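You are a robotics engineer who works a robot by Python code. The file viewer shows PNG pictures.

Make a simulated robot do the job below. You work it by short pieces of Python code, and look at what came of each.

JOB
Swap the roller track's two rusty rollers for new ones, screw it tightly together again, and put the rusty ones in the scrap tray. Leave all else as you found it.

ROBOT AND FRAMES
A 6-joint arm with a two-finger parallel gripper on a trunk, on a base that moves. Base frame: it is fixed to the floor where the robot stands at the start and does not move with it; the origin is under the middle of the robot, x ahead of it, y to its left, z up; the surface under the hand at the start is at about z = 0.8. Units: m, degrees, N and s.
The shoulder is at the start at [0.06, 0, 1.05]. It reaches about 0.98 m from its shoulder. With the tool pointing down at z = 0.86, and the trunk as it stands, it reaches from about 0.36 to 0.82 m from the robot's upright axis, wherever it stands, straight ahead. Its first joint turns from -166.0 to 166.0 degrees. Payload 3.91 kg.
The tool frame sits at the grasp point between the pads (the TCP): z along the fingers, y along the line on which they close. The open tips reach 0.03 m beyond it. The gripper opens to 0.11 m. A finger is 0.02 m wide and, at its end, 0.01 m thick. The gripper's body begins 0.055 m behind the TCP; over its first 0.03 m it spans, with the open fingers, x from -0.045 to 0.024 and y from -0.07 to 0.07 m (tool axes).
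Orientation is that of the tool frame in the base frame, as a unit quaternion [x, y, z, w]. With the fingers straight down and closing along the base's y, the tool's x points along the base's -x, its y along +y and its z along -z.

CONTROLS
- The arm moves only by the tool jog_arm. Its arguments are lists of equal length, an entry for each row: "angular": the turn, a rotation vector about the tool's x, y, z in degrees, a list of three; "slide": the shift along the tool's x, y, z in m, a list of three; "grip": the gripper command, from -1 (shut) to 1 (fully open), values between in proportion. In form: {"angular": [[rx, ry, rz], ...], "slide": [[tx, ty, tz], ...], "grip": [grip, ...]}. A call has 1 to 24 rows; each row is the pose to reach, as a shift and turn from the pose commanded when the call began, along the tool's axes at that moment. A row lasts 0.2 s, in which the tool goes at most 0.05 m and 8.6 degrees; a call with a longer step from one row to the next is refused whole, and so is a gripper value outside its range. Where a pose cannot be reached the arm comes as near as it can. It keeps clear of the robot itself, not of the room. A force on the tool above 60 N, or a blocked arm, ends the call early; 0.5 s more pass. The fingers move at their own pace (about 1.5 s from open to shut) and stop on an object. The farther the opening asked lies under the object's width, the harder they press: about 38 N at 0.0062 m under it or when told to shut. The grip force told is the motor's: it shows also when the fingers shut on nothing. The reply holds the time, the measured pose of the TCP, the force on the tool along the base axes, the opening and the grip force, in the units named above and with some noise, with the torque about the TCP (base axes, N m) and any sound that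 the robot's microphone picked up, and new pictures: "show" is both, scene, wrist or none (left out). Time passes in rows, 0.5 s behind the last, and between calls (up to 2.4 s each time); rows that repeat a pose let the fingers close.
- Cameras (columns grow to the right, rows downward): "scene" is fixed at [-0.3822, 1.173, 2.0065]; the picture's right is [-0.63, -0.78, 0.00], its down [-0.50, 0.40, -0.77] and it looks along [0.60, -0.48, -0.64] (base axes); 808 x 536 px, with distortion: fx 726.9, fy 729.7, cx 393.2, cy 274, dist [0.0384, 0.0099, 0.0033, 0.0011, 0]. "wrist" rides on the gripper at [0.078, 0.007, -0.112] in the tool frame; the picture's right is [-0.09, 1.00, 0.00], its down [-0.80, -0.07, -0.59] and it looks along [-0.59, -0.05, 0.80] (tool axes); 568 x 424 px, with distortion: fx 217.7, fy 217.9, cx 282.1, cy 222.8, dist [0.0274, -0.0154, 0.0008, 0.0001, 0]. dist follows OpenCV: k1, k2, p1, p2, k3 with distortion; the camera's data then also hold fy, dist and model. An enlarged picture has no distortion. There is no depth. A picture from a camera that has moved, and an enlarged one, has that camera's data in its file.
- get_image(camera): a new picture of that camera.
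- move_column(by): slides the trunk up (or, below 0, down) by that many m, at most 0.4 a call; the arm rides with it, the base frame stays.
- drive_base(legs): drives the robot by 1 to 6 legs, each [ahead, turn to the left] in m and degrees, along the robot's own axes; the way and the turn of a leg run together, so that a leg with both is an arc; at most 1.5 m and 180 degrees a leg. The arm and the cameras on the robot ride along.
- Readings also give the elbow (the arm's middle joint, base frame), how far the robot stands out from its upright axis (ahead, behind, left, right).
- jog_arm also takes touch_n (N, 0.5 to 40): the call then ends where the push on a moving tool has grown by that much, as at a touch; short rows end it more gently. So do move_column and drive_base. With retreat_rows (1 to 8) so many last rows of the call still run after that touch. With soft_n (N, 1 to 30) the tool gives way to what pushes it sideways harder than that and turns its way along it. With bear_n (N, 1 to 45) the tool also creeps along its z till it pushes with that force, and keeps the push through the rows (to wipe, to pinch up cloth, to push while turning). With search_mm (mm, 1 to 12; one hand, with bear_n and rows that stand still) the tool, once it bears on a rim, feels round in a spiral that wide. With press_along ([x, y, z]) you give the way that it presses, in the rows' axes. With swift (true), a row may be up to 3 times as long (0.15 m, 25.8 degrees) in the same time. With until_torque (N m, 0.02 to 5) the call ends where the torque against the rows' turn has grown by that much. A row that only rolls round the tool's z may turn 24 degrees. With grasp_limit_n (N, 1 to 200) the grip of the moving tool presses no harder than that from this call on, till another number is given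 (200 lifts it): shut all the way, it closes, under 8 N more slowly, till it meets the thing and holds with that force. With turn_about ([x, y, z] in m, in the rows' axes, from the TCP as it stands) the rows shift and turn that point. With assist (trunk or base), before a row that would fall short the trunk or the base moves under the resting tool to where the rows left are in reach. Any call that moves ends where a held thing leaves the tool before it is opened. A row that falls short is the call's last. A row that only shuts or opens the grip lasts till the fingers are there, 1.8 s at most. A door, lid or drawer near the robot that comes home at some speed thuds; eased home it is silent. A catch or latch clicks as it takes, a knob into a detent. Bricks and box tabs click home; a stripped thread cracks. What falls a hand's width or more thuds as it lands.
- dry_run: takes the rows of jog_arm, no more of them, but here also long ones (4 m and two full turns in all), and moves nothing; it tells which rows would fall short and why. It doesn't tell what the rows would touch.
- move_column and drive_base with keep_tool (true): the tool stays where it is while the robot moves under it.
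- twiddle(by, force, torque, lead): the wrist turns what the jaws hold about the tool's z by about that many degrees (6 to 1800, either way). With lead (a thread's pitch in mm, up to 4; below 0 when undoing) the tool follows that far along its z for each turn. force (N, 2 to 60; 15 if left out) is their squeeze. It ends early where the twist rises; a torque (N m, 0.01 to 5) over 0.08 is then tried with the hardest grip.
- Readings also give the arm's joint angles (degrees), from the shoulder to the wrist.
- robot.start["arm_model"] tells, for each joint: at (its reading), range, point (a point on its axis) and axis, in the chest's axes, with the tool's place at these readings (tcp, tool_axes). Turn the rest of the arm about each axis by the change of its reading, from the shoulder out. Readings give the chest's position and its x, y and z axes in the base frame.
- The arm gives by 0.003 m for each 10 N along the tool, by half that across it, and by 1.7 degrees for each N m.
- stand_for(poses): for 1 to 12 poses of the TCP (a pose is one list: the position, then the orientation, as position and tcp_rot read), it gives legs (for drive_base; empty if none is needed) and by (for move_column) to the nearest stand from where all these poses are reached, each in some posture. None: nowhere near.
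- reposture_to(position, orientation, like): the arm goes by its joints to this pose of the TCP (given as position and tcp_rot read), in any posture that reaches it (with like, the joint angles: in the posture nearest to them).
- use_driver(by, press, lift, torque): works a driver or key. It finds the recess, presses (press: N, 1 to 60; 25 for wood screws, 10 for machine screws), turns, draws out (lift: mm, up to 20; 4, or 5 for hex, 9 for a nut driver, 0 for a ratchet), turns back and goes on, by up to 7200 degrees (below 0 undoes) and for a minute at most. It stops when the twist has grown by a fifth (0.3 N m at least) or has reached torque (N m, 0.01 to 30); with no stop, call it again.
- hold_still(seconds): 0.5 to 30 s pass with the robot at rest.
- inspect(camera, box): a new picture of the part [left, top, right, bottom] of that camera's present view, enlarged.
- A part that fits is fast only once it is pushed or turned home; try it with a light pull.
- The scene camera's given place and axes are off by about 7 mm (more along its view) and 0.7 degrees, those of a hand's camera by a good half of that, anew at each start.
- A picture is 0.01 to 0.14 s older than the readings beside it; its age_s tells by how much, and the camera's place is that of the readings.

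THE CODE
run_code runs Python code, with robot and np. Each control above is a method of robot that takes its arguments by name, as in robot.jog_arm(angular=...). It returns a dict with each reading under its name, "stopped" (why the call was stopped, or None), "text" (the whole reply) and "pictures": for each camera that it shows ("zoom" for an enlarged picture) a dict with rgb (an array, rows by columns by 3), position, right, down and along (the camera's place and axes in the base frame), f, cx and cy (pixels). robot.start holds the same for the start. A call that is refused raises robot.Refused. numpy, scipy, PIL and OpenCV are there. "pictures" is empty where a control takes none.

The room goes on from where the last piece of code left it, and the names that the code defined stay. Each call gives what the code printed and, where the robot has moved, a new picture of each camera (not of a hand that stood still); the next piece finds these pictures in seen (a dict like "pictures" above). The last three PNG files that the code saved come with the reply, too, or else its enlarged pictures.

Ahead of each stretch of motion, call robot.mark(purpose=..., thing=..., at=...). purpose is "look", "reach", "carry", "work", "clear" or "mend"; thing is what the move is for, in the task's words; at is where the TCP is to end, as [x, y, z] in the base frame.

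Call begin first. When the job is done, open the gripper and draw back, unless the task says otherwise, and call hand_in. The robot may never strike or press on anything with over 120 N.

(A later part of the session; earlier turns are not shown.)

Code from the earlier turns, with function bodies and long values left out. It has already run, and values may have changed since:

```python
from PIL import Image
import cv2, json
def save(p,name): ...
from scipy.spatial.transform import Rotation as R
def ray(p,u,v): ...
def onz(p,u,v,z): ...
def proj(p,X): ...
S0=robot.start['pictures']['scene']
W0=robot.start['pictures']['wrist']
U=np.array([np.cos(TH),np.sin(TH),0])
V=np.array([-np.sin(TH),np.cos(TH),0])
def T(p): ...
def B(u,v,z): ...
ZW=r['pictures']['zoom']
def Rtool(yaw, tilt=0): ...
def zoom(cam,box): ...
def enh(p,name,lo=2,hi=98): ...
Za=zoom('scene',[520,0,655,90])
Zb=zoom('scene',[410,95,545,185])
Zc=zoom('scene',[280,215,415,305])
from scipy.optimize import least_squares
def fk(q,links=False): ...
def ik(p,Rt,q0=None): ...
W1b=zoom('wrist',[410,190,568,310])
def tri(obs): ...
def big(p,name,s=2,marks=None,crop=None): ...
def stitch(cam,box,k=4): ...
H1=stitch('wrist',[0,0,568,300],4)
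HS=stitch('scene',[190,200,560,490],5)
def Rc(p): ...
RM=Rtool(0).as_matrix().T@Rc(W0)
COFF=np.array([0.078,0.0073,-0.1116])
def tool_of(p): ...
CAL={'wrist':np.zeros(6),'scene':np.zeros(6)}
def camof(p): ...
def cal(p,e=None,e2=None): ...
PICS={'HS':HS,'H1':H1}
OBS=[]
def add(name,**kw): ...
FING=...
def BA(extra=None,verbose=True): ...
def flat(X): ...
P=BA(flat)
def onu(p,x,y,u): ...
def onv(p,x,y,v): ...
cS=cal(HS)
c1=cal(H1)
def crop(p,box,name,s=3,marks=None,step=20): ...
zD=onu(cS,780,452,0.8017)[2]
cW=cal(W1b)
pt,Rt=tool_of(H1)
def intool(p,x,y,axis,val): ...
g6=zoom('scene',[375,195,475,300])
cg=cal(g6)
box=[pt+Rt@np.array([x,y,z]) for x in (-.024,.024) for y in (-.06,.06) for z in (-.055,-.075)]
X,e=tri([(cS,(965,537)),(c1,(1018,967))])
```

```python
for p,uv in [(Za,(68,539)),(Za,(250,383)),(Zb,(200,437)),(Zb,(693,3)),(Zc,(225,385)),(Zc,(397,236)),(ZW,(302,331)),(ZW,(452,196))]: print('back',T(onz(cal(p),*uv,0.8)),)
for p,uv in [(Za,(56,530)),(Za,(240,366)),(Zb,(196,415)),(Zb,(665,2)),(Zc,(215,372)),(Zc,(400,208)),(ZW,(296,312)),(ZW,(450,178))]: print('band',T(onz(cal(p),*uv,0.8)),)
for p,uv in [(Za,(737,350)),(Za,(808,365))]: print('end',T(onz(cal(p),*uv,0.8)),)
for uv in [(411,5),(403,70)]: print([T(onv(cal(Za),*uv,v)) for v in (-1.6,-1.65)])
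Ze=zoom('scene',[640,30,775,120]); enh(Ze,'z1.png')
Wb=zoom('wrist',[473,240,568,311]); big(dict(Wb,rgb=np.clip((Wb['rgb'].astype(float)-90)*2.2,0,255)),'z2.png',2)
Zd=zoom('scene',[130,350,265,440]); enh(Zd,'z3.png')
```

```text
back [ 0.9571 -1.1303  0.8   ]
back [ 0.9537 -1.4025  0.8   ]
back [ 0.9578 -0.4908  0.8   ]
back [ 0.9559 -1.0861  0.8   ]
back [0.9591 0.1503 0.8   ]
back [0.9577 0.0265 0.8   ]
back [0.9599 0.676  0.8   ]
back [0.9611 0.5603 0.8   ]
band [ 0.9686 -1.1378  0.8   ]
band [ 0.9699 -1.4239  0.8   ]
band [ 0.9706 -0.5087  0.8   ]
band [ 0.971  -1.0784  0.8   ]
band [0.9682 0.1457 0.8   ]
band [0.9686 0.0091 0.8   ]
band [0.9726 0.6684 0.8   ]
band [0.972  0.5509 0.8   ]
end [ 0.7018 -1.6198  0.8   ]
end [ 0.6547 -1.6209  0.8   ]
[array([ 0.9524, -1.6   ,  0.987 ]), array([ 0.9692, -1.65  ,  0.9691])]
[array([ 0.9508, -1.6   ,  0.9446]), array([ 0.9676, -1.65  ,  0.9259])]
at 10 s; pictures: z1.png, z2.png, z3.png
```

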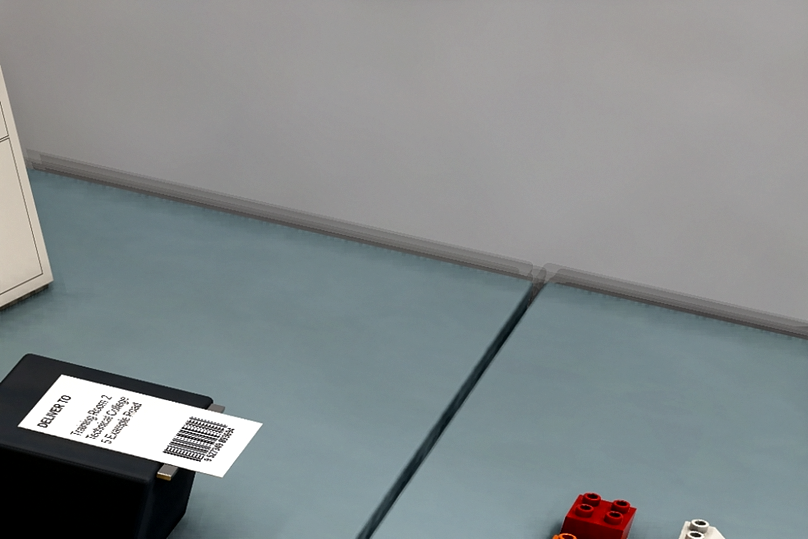

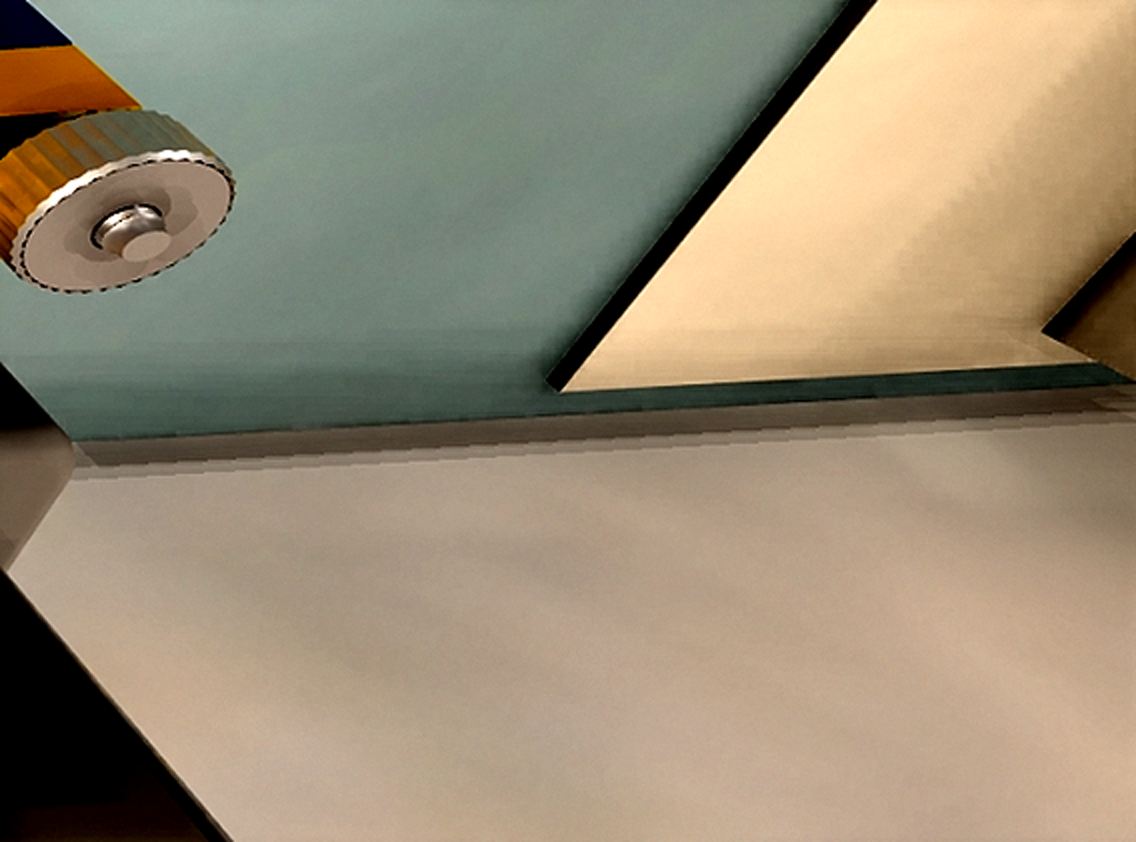

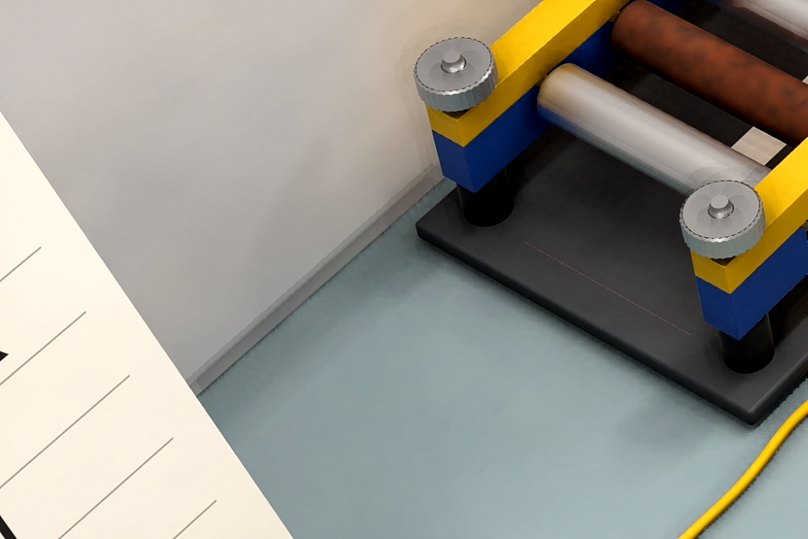

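```python
LOG=[]
def now():
    p=robot.get_image(camera='wrist')['pictures']['wrist']; return tool_of(p)
def yaw_of(Rt): return np.degrees(np.arctan2(-Rt[1,0],-Rt[0,0]))-18
def G(gap): return float(np.clip(gap/0.055-1,-1,1))
STATE={'gap':0.11}
def rep(r):
    pt,Rt=now(); LOG.append((np.array(r['position']),pt,Rt))
    tl=R.from_matrix(Rt@Rtool(yaw_of(Rt)+18).as_matrix().T).as_rotvec(degrees=True)
    f=np.array(r['ft_force']); m=np.array(r['moment'])
    print('t',r['time'],'uvz',T(pt),'yaw %.2f'%yaw_of(Rt),'tilt',T(tl)[:2].round(2),'F',T(f).round(1),'M',T(m).round(2),'gap',r['finger_gap'],'gf',r['gripper_force'],'stop',r['stopped'])
    known=('time','position','tcp_rot','ft_force','moment','finger_gap','gripper_force','joint angles','elbow','trunk','robot x','stands out','chest')
    for l in r['text'].split('\n'):
        if not l.startswith(known): print('   >',l)
    return r
def plan(wps,p0,R0,vmax=0.042,wmax=8.0,blend=0.04,vend=0.35,hold=0):
    """wps: (u,v,z,yaw,gap) in the bench frame; rounded corners, eased ends"""
    y0=yaw_of(R0); t0=T(p0)
    pts=[np.r_[t0,y0,STATE['gap']]]+[np.array(w,float) for w in wps]
    dense=[pts[0]]
    for i in range(1,len(pts)):
        a,b=dense[-1],pts[i]
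        if i<len(pts)-1:
            c=pts[i+1]; la=np.linalg.norm((pts[i-1]-b)[:3]); lc=np.linalg.norm((c-b)[:3])
            bl=blend[i-1] if hasattr(blend,'__len__') else blend
            ra=min(bl,la*(0.5 if i>1 else 0.9))/max(la,1e-9); rc=min(bl,lc*(0.5 if i<len(pts)-2 else 0.9))/max(lc,1e-9)
            A=b+(pts[i-1]-b)*ra; C=b+(c-b)*rc
            dense+=[a+(A-a)*s for s in np.linspace(0,1,60)[1:]]
            dense+=[(1-s)**2*A+2*s*(1-s)*b+s*s*C for s in np.linspace(0,1,40)[1:]]
        else: dense+=[a+(b-a)*s for s in np.linspace(0,1,60)[1:]]
    D=np.array(dense); dd=np.diff(D,axis=0)
    ds=np.maximum(np.linalg.norm(dd[:,:3],axis=1)/vmax,np.abs(dd[:,3])/wmax)+1e-9
    s=np.r_[0,np.cumsum(ds)]; L=s[-1]
    n=1
    while True:
        w=np.ones(n)
        if n>=3: w[0]=0.55; w[-1]=vend
        if n>=5: w[-2]=min(1,vend*2)
        if w.sum()>=L: break
        n+=1
    ss=np.cumsum(w)/w.sum()*L
    Q=np.stack([np.interp(ss,s,D[:,k]) for k in range(5)],1)
    return np.vstack([Q]+[Q[-1:]]*hold)
def rows_of(Q,p0,R0):
    ang=[];sl=[];gr=[]
    for q in Q:
        ang.append(R.from_matrix(R0.T@Rtool(q[3]+18).as_matrix()).as_rotvec(degrees=True).tolist())
        sl.append((R0.T@(B(*q[:3])-p0)).tolist()); gr.append(G(q[4]))
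    return dict(angular=ang,slide=sl,grip=gr)
def go(wps,vmax=0.042,wmax=8.0,blend=0.04,vend=0.35,hold=0,dry=False,**kw):
    p0,R0=now(); Q=plan(wps,p0,R0,vmax,wmax,blend,vend,hold)
    if dry: print(Q); print(robot.dry_run(**rows_of(Q[:24],p0,R0))['text']); return
    assert len(Q)<=24,len(Q)
    r=robot.jog_arm(**rows_of(Q,p0,R0),**kw); STATE['gap']=Q[-1][4]
    return rep(r)
def rel(steps,gap=None,**kw):
    """steps: shifts (du,dv,dz[,dyaw[,gap]]) from the commanded pose"""
    p0,R0=now(); ang=[];sl=[];gr=[]
    g=STATE['gap'] if gap is None else gap
    for s in steps:
        sl.append((R0.T@B(*s[:3])).tolist()); ang.append([0,0,-float(s[3]) if len(s)>3 else 0])
        if len(s)>4: g=s[4]
        gr.append(G(g))
    r=robot.jog_arm(angular=ang,slide=sl,grip=gr,**kw); STATE['gap']=g
    return rep(r)
TIP=0.0254
robot.mark(purpose='reach',thing='roller track',at=B(0.802,0.399,0.935).tolist())
r=go([(0.802,0.399,0.935,90,0.04)])
```

```text
t 13.3 uvz [0.8017 0.3976 0.9357] yaw 89.93 tilt [0.12 0.03] F [-0.5  1.1 -0.3] M [-0.02  0.03  0.  ] gap 0.0453 gf 0.1 stop None
   > joints allow a turn about the tool's z of: [250.0, -80.0]
at 13 s; pictures: scene, wrist
```

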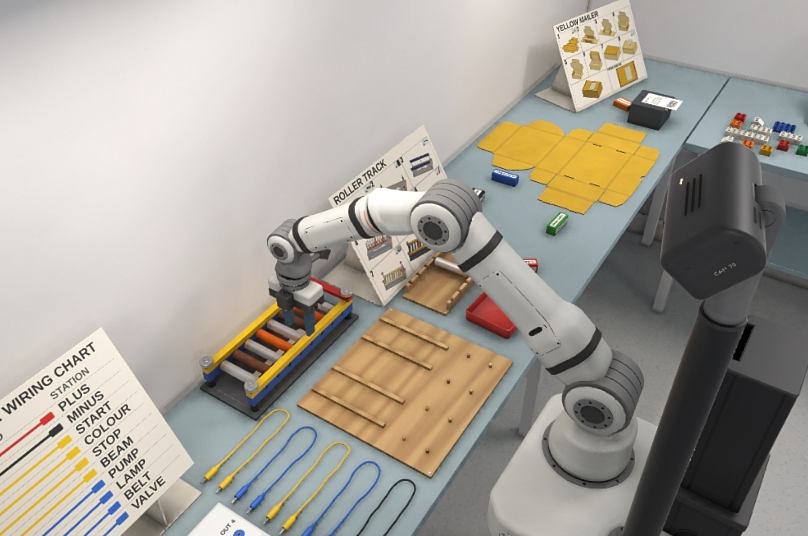

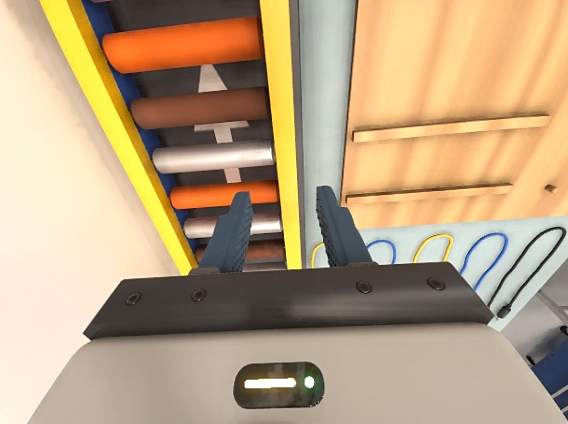

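```python
H2=stitch('wrist',[60,0,568,280],4); PICS['H2']=H2
def show(p,name,marks=None,box=None,s=1):
    box=box or [0,0,p['rgb'].shape[1],p['rgb'].shape[0]]
    im=crop(p,box,None,s,marks,step=50 if s<2 else 20); Image.fromarray(im).save(name)
show(cal(H2),'z1.png',[P[k] for k in P],box=[0,0,2000,1200])
```

```text
at 13 s; pictures: z1.png
```

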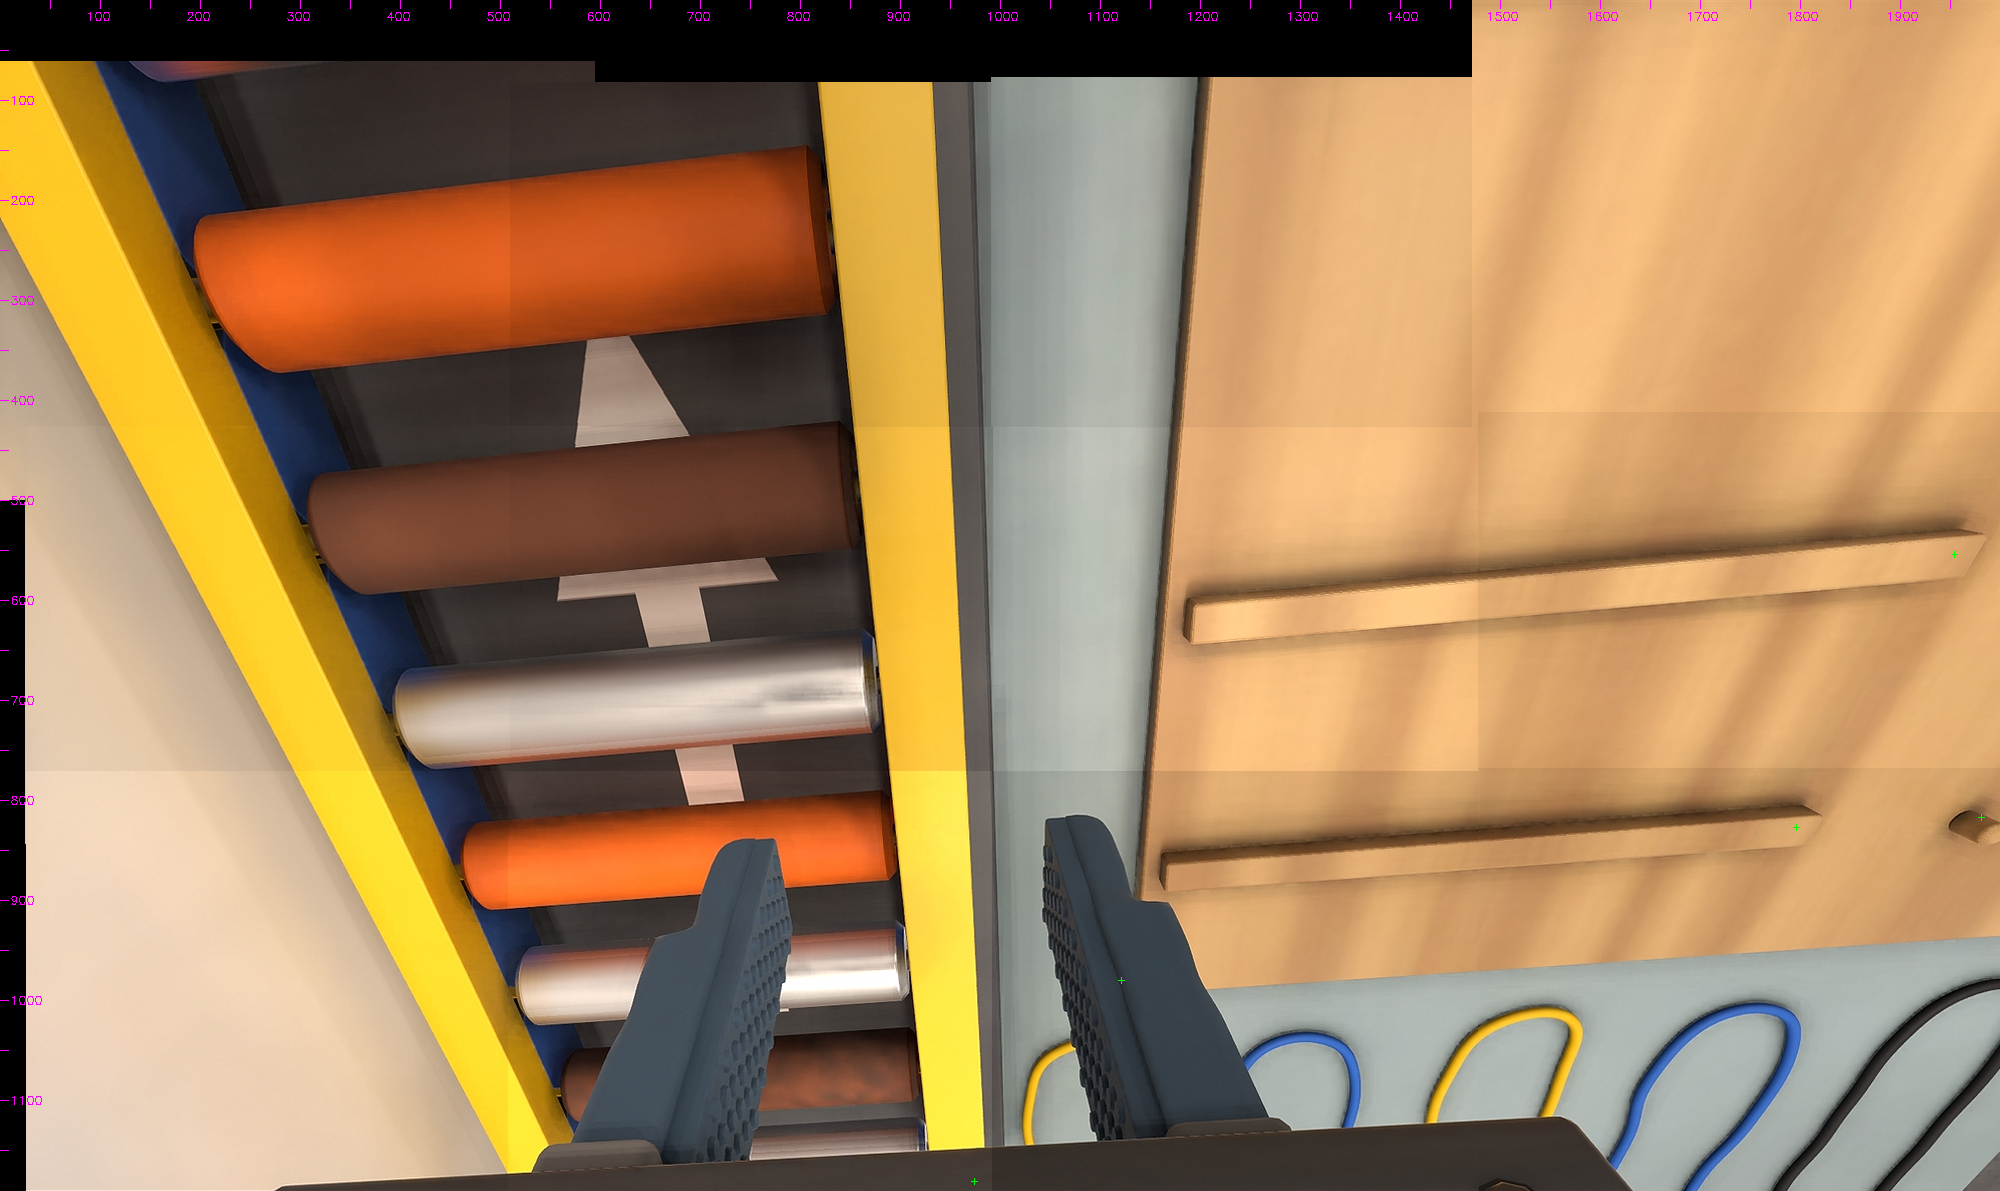

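```python
def montage(items,name,half=22,s=5,cols=6):
    ims=[]
    for lab,p,uv in items:
        x,y=int(round(uv[0])),int(round(uv[1]))
        pad=cv2.copyMakeBorder(np.asarray(p['rgb']).astype('uint8'),half+200,half+200,half+200,half+200,cv2.BORDER_CONSTANT)
        c=pad[y+200:y+2*half+201,x+200:x+2*half+201]
        im=cv2.resize(c,None,fx=s,fy=s,interpolation=cv2.INTER_CUBIC)
        cx,cy=int((uv[0]-x+half+.5)*s),int((uv[1]-y+half+.5)*s)
        cv2.drawMarker(im,(cx,cy),(0,255,0),cv2.MARKER_CROSS,9,1)
        cv2.putText(im,'%s %.0f,%.0f'%(lab,uv[0],uv[1]),(3,13),0,0.45,(255,0,255),1); ims.append(im)
    while len(ims)%cols: ims.append(np.zeros_like(ims[0]))
    Image.fromarray(np.vstack([np.hstack(ims[i:i+cols]) for i in range(0,len(ims),cols)])).save(name)
add('b3l',H2=(1964,576)); add('b4l',H2=(1802,844)); add('p4',H2=(1990,833))
add('b3r',H2=(1985,534),H1=(1587,402),HS=(1071,997)); add('b4r',H2=(1822,816),H1=(1829,378),HS=(975,1114))
add('b3fl',H2=(1193,643),HS=(710,831)); add('b4fl',H2=(1167,890),HS=(607,940))
montage([(n+' '+k,PICS[k],uv) for n,k,uv in OBS],'z1.png',half=16,s=5,cols=8)
```

```text
at 13 s; pictures: z1.png
```

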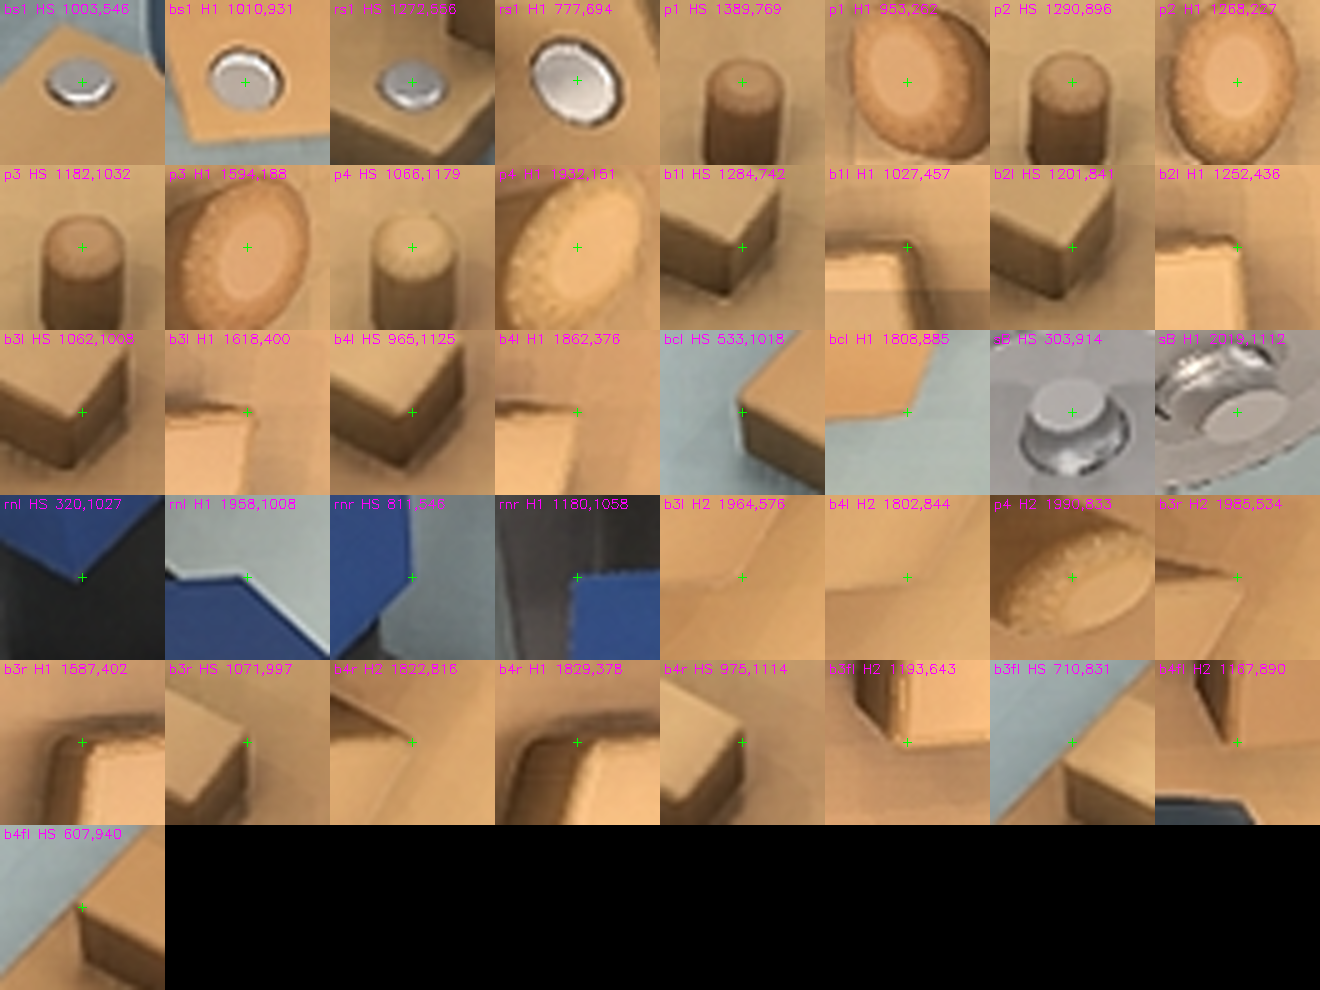

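```python
def fix(n,k,dx,dy):
    for i,o in enumerate(OBS):
        if o[0]==n and o[1]==k: OBS[i]=(n,k,o[2]+np.array([dx,dy]))
fix('b1l','HS',-2,0.5);fix('b1l','H1',-0.5,1);fix('b2l','HS',-2,0.5);fix('b2l','H1',0,0.5);fix('b3l','HS',-2,1.5);fix('b3l','H1',0.5,.5);fix('b4l','HS',-1.5,1.5)
fix('bcl','HS',0,-1.5);fix('sB','HS',-0.8,-1.2);fix('sB','H1',0.5,0.8);fix('rnl','HS',-.5,0.3);fix('rnr','H1',-.7,0);fix('b3l','H2',-1,.5);fix('p4','H2',3,1)
fix('b3r','H2',1,1);fix('b4r','H1',1.5,0);fix('b3r','H1',1,0);fix('b3fl','HS',-1,3);fix('b3fl','H2',-1,0);fix('b4fl','HS',-.5,-.5);fix('bs1','HS',-.4,-.5);fix('bs1','H1',-.3,.8);fix('rs1','H1',-.5,.5)
fix('p1','HS',.3,0);fix('p2','HS',-.5,-.5);fix('p3','H1',.7,0);fix('p4','H1',1.5,-.5)
P=BA(flat)
c2=cal(H2); cS=cal(HS); c1=cal(H1)
def edge_plane(p,a,b):
    o,d1=ray(p,*a); _,d2=ray(p,*b); n=np.cross(d1,d2); return o,n/np.linalg.norm(n)
for uv in [(819,90),(928,1140),(933,90),(984,1140),(30,62),(562,1120),(0,215),(508,1168)]: print('strip edge',T(onz(c2,*uv,0.866)))
def cyl(p,a1,a2,b1,b2,rad):
    """axis of a level cylinder from its two outlines"""
    o,n1=edge_plane(p,a1,a2); _,n2=edge_plane(p,b1,b2)
    if n1@n2<0: n2=-n2
    ax=np.cross(n1,n2); ax/=np.linalg.norm(ax); ang=np.arccos(n1@n2)/2
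    m=ray(p,*np.mean([a1,a2,b1,b2],0))[1]; nm=(n1+n2)/np.linalg.norm(n1+n2); c=np.cross(ax,nm); c*=np.sign(c@m)
    return T(o+c*rad/np.sin(ang)),T(ax)
for rad in (0.011,0.0115,0.012):
    print(rad,cyl(c2,(220,214),(800,147),(290,372),(820,315),rad),cyl(c2,(340,472),(830,423),(380,593),(840,551),rad),cyl(c2,(430,668),(860,630),(450,768),(865,733),rad))
```

```text
wrist [-3.2729 -1.1358  3.5875] [ 0.9142  0.6382 -0.313 ] sd [0.4609 1.8377 2.4836] [0.1817 0.14   0.1273]
scene [-0.5592 -6.0764  7.376 ] [-0.0723 -0.5888 -0.2414]
finger [0.0263 0.0093] [0.0031 0.0002]
big res [('H1', (1532, 896), [-0.6, 2.9])]
b1l [0.5459 0.201  0.8178] [0.0007 0.0008 0.0034]
b2l [0.5456 0.2731 0.8178] [0.0006 0.0006 0.0034]
b3fl [0.7292 0.3883 0.8169] [0.0005 0.0004 0.0035]
b3l [0.5445 0.3867 0.818 ] [0.0006 0.0004 0.0033]
b3r [0.5444 0.3777 0.8178] [0.0006 0.0005 0.0033]
b4fl [0.7285 0.4612 0.8171] [0.0005 0.0006 0.0035]
b4l [0.5443 0.4602 0.8176] [0.0006 0.0005 0.0034]
b4r [0.5438 0.4511 0.8174] [0.0006 0.0005 0.0034]
bcl [0.7325 0.5068 0.8093] [0.0007 0.0007 0.0037]
bs1 [0.7285 0.1547 0.8105] [0.0013 0.001  0.0038]
p1 [0.4964 0.1904 0.8198] [0.0007 0.0009 0.0034]
p2 [0.4956 0.2801 0.8197] [0.0007 0.0006 0.0034]
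p3 [0.4943 0.3701 0.8198] [0.0007 0.0006 0.0034]
p4 [0.4934 0.4602 0.8198] [0.0007 0.0006 0.0034]
rnl [0.787  0.5752 0.8343] [0.0008 0.0009 0.0038]
rnr [0.7893 0.2262 0.8342] [0.0013 0.0008 0.0038]
rs1 [0.6156 0.0903 0.8108] [0.0012 0.0015 0.0039]
sB [0.7959 0.5651 0.89  ] [0.0009 0.0009 0.0037]
strip edge [0.8072 0.2901 0.866 ]
strip edge [0.8054 0.5117 0.866 ]
strip edge [0.7906 0.2914 0.866 ]
strip edge [0.789 0.513 0.866]
strip edge [0.9195 0.2786 0.866 ]
strip edge [0.9096 0.4946 0.866 ]
strip edge [0.9351 0.2942 0.866 ]
strip edge [0.932  0.5131 0.866 ]
0.011 (array([0.799 , 0.3048, 0.8498]), array([0.9999, 0.0084, 0.0058])) (array([0.7943, 0.3431, 0.8507]), array([ 0.9998,  0.0077, -0.0166])) (array([0.7995, 0.3823, 0.8473]), array([0.9999, 0.0031, 0.0102]))
0.0115 (array([0.799 , 0.3041, 0.841 ]), array([0.9999, 0.0084, 0.0058])) (array([0.7942, 0.3442, 0.8419]), array([ 0.9998,  0.0077, -0.0166])) (array([0.7996, 0.3851, 0.8384]), array([0.9999, 0.0031, 0.0102]))
0.012 (array([0.7991, 0.3034, 0.8322]), array([0.9999, 0.0084, 0.0058])) (array([0.794 , 0.3452, 0.8331]), array([ 0.9998,  0.0077, -0.0166])) (array([0.7997, 0.388 , 0.8295]), array([0.9999, 0.0031, 0.0102]))
at 13 s; pictures: none, as the robot has not moved
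```

```python
TIP=0.0263
robot.mark(purpose='reach',thing='roller track',at=B(0.7978,0.3995,0.8863).tolist())
r=go([(0.7978,0.3995,0.905,90.4,0.034),(0.7978,0.3995,0.8863,90.4,0.034)],vmax=0.012,touch_n=6)
H3=stitch('wrist',[200,130,380,260],5); show(cal(H3),'z1.png')
save(zoom('scene',[255,290,345,360]),'z2.png')
```

```text
t 15.7 uvz [0.7991 0.4001 0.8865] yaw 90.34 tilt [-0.07  0.12] F [0.2 0.2 1.2] M [ 0.02 -0.03 -0.03] gap 0.0342 gf 0.0 stop None
   > joints allow a turn about the tool's z of: [250.0, -80.0]
at 16 s; pictures: scene, wrist, z1.png, z2.png
```

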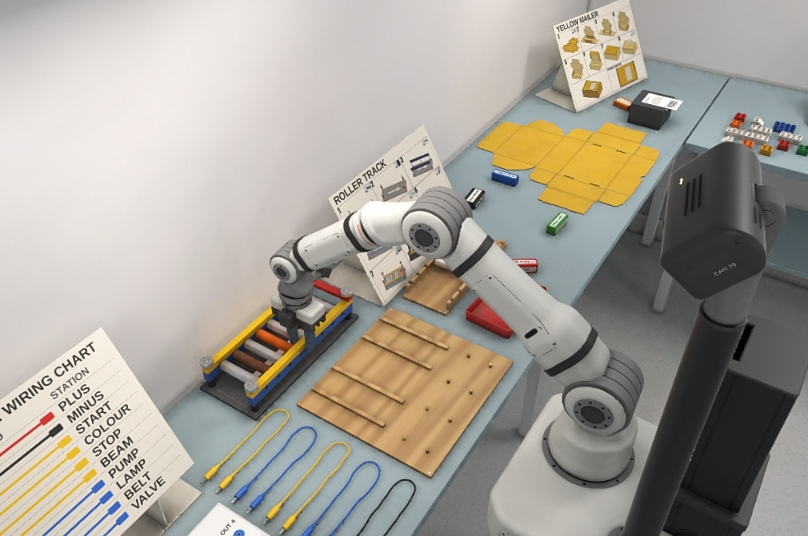

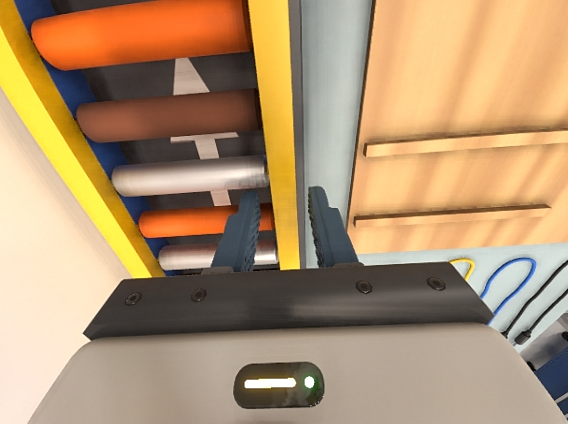

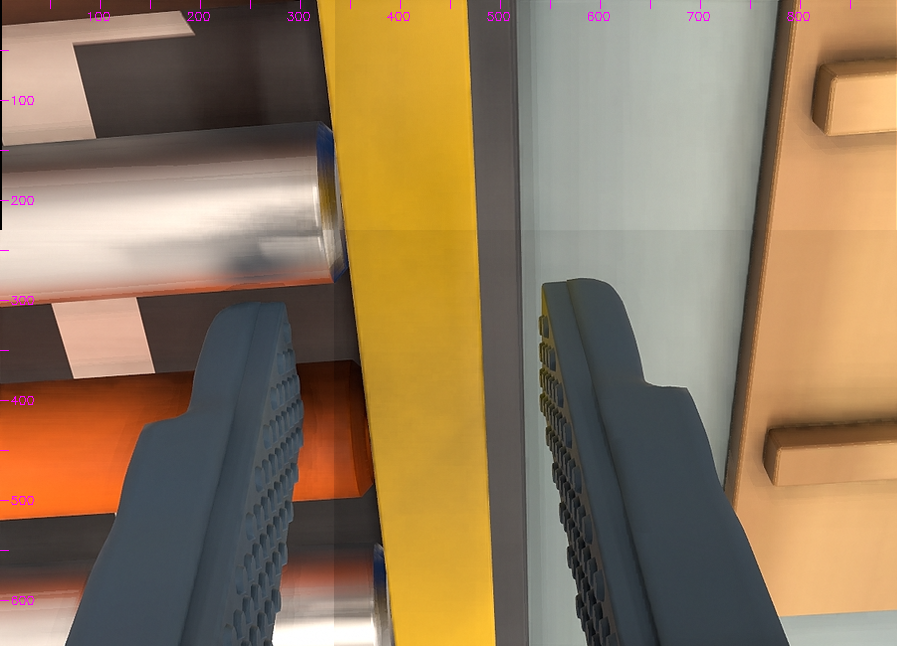

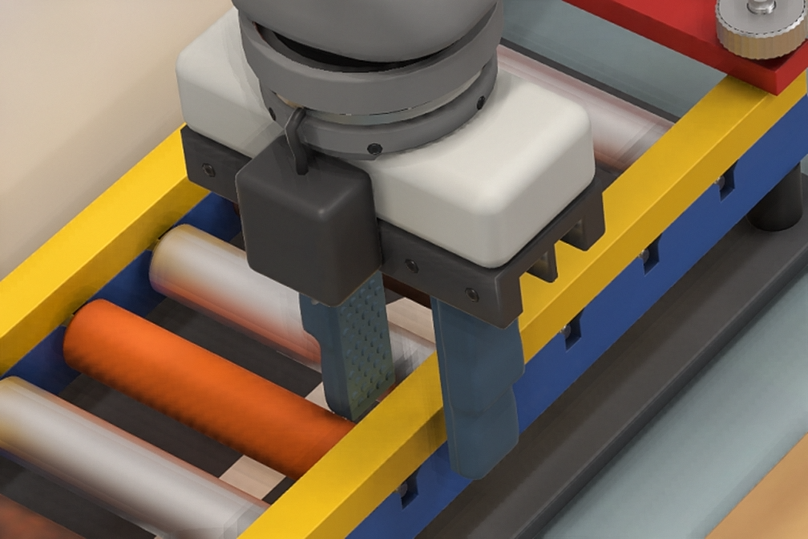

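```python
H3=stitch('wrist',[130,60,568,260],4); PICS['H3']=H3
HS3=stitch('scene',[190,260,375,425],5)
robot.mark(purpose='work',thing='roller track',at=B(0.765,0.4,0.8865).tolist())
r=rel([(0,0,0)],gap=0.0)
r=rel([(-0.034*s,-0.0003*s,0) for s in np.linspace(0,1,9)[1:]],touch_n=32)
```

```text
t 16.4 uvz [0.7976 0.3996 0.8856] yaw 90.31 tilt [-0.15  0.11] F [-0.1  0.6  0. ] M [-0.02 -0.03 -0.08] gap 0.0158 gf 37.8 stop None
   > mean force: [-0.13, -1.01, 1.22]
   > joints allow a turn about the tool's z of: [250.0, -80.0]
t 18.0 uvz [0.7972 0.3991 0.8856] yaw 90.36 tilt [-0.17 -0.86] F [ 7.8 -2.2 -0.8] M [0.04 0.15 0.08] gap 0.0158 gf 38.0 stop stopped in row 5: the force on the tool changed by as much as was asked; the commanded pose now lies on the row's line, as far along as the tool got
   > joints allow a turn about the tool's z of: [250.0, -80.0]
   > stopped in row 5: the force on the tool changed by as much as was asked; the commanded pose now lies on the row's line, as far along as the tool got
at 18 s; pictures: scene, wrist, 099_zoom.png, 100_zoom.png, 101_zoom.png
```

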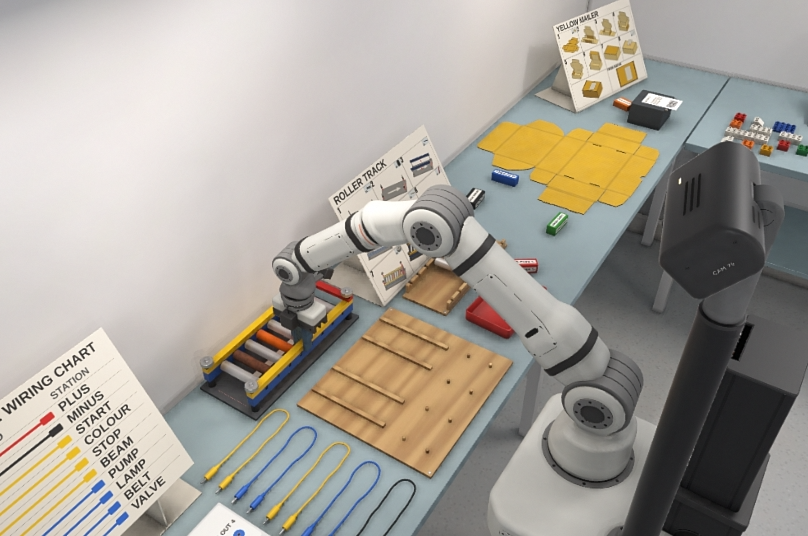

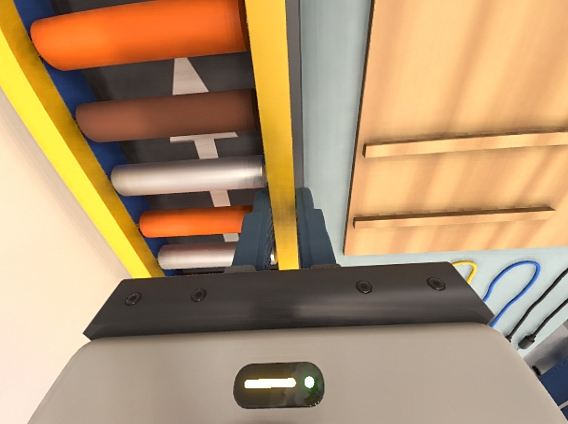

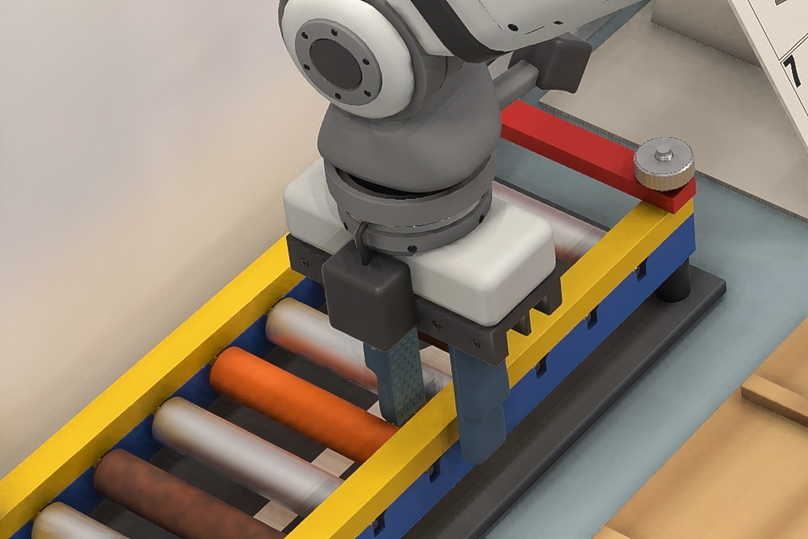

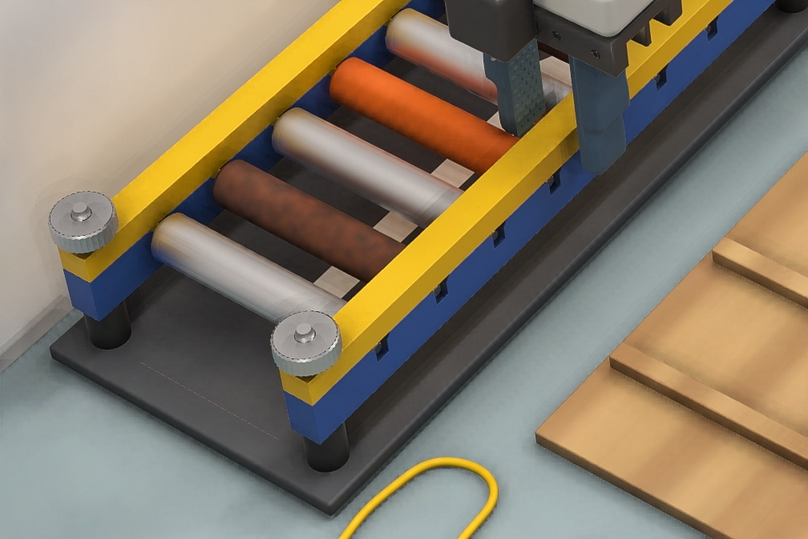

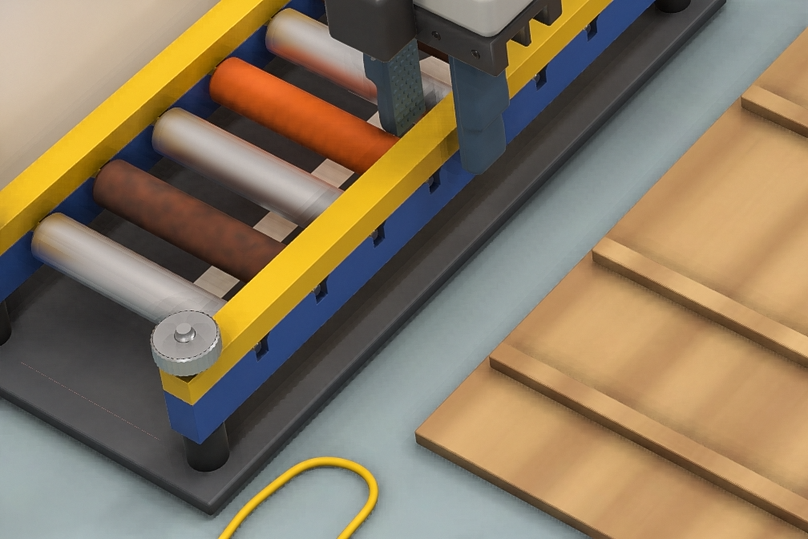

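```python
HS4=stitch('scene',[190,260,375,425],5)
def shift(a,b,box):
    l,t,rr,bb=box
    A=cv2.cvtColor(a['rgb'][t:bb,l:rr],cv2.COLOR_RGB2GRAY).astype('float32'); Bq=cv2.cvtColor(b['rgb'][t:bb,l:rr],cv2.COLOR_RGB2GRAY).astype('float32')
    return cv2.phaseCorrelate(A,Bq,cv2.createHanningWindow(A.shape[::-1],cv2.CV_32F))
print(HS3['rgb'].shape,HS4['rgb'].shape)
for box in [(30,470,150,680),(260,580,380,810),(720,120,860,330),(400,720,520,820)]: print(shift(HS3,HS4,box))
d=np.abs(HS3['rgb'].astype(int)-HS4['rgb'].astype(int)).sum(2)
Image.fromarray(np.clip(d*3,0,255).astype('uint8')).save('z1.png')
for i,b in enumerate([[190,350,290,425],[320,290,375,335]]): enh(zoom('scene',b),'z%d.png'%(i+2),1,70)
```

```text
(822, 921, 3) (822, 921, 3)
((0.995623871735404, 0.6149050324967931), 0.8898903522962406)
((1.424528329275617, 0.9755444847163233), 0.7651969480514527)
((1.3889350628014228, 0.6913428577033613), 0.9519166771031211)
((-0.02509890771136014, -0.06420644188503388), 0.9599457054932912)
at 18 s; pictures: z1.png, z2.png, z3.png
```

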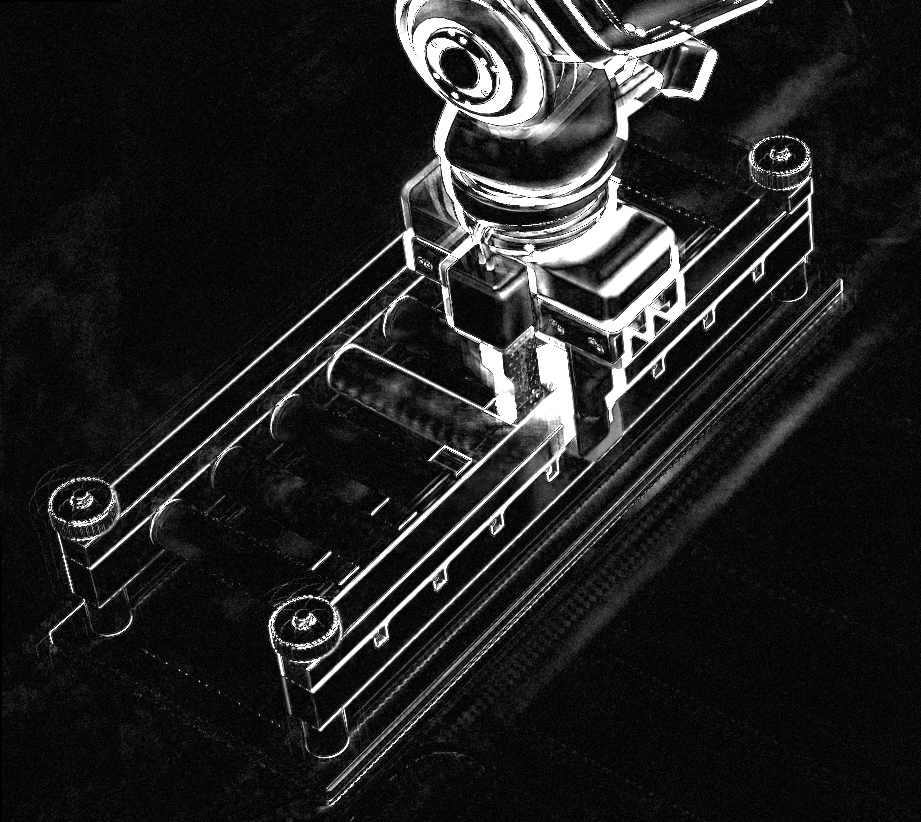

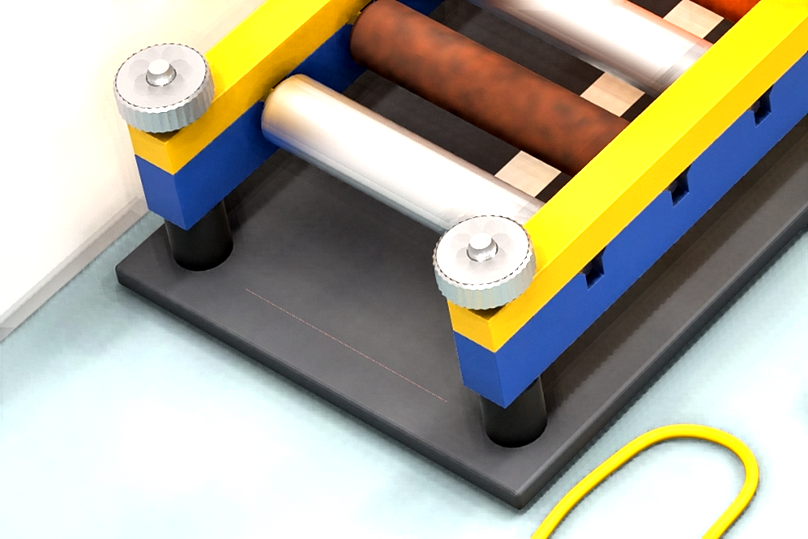

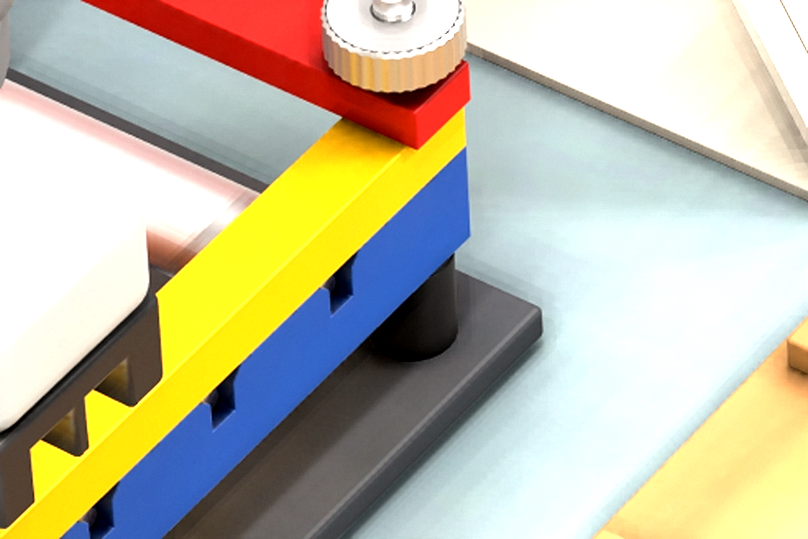

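```python
robot.mark(purpose='work',thing='roller track',at=B(0.764,0.4,0.886).tolist())
r=rel([(-0.038*s,-0.0003*s,0.003*min(1,s*4)) for s in np.linspace(0,1,11)[1:]],touch_n=40)
```

```text
t 20.5 uvz [0.7689 0.4007 0.8862] yaw 90.57 tilt [ 0.14 -1.48] F [30.6  2.  -3.2] M [-0.1  -0.38  0.37] gap 0.0152 gf 38.1 stop None
   > joints allow a turn about the tool's z of: [250.0, -80.0]
at 21 s; pictures: scene, wrist
```

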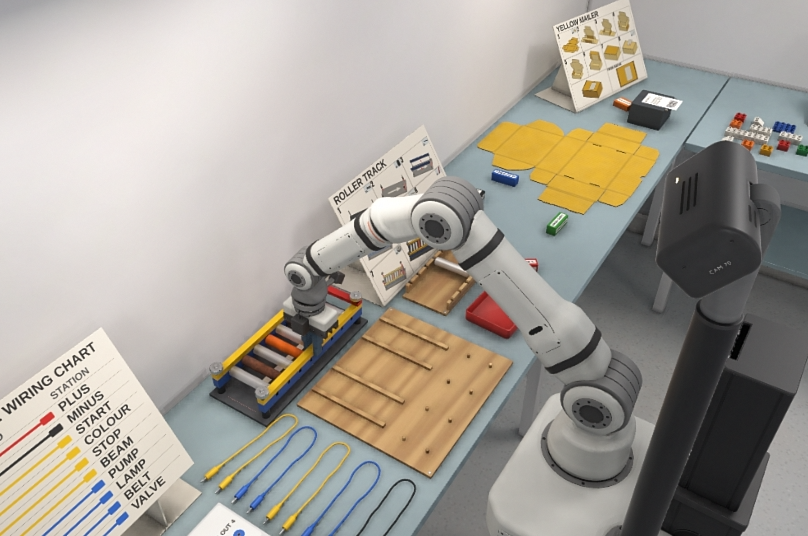

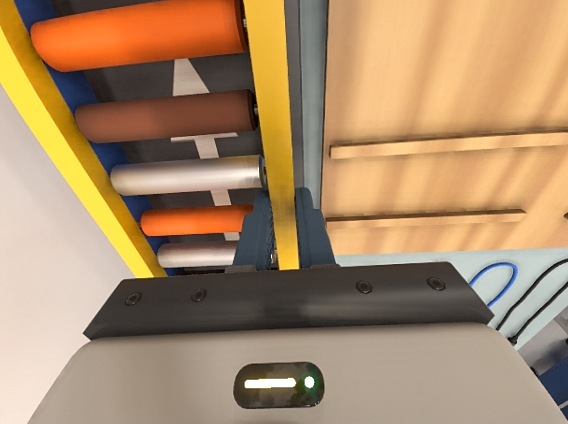

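```python
HS5=stitch('scene',[190,260,375,445],5); c5=cal(HS5)
show(c5,'z1.png')
for p,uv in [(Zc,(225,385)),(ZW,(302,331)),(ZW,(452,196))]: print('back',T(onz(cal(p),*uv,0.802)),)
print('A0',T(onz(cal(HS),81.5,794,0.89)))
```

```text
back [0.9521 0.1578 0.802 ]
back [0.949 0.679 0.802]
back [0.951  0.5644 0.802 ]
A0 [0.9181 0.5668 0.89  ]
at 21 s; pictures: z1.png
```

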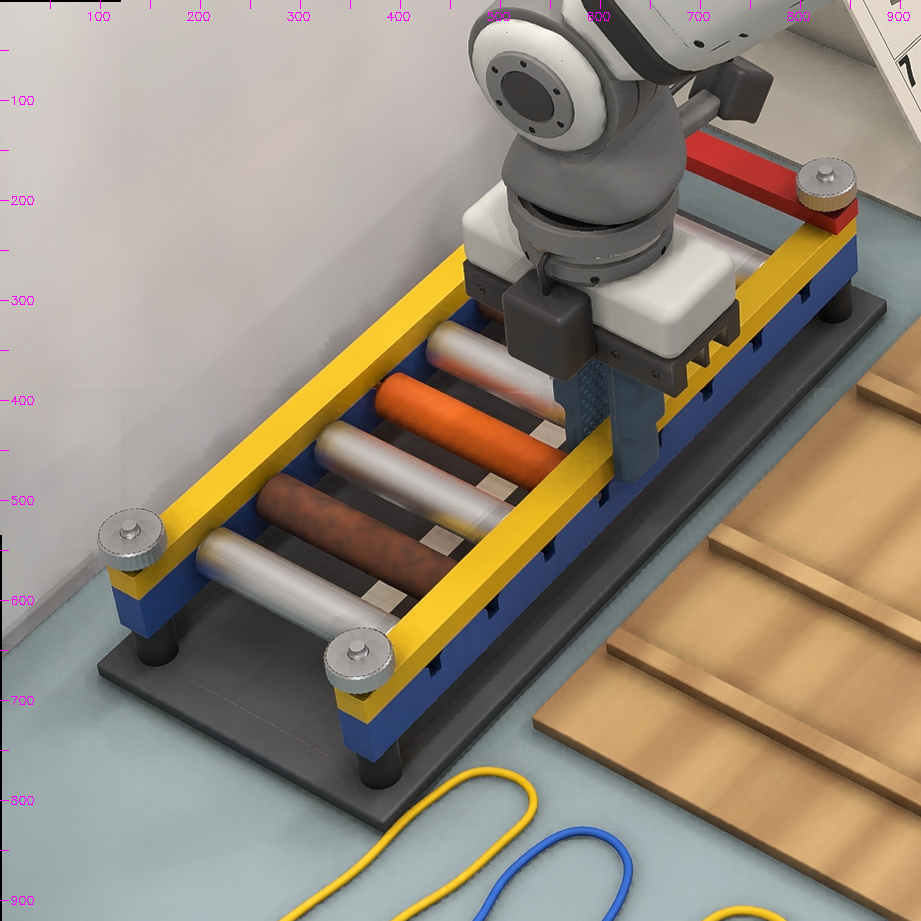

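```python
for n,uv,z in [('A',(129,527),0.89),('B',(357,647),0.89),('D',(826,171),0.898)]: print(n,T(onz(c5,*uv,z)))
montage([('A',HS5,(129,527)),('B',HS5,(357,647)),('D',HS5,(826,171))],'z1.png',half=40,s=4,cols=3)
print(rep(robot.hold_still(seconds=0.5))['robot x, y, heading']) if False else None
```

```text
A [0.8886 0.5688 0.89  ]
B [0.7656 0.5658 0.89  ]
D [0.7718 0.2352 0.898 ]
at 21 s; pictures: z1.png
```

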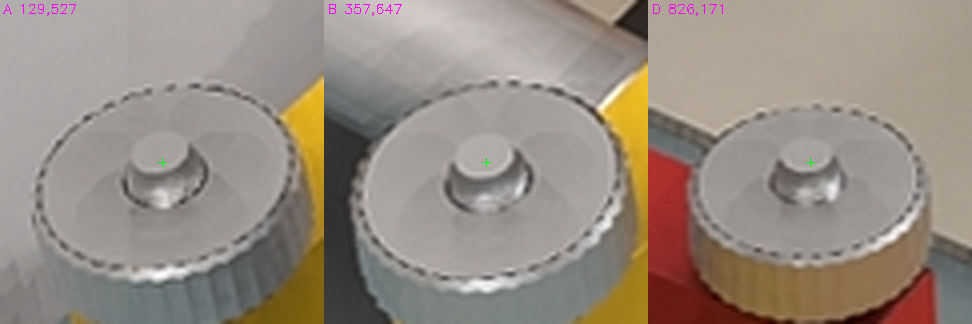

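```python
robot.mark(purpose='work',thing='roller track',at=B(0.762,0.4,0.886).tolist())
r=rel([(-0.003,0,0,-0.4),(-0.006,0,0,-0.8),(-0.008,0,0,-1.0),(-0.008,0,0,-1.0),(-0.004,0,-0.001,-0.4),(0.0,0,-0.002,0.2)])
```

```text
t 22.2 uvz [0.7599 0.3997 0.8859] yaw 90.48 tilt [ 0.11 -0.69] F [10.2  2.6 -2.3] M [ 0.1  -0.23 -0.1 ] gap 0.0151 gf 38.4 stop None
   > joints allow a turn about the tool's z of: [250.0, -80.0]
at 22 s; pictures: scene, wrist
```

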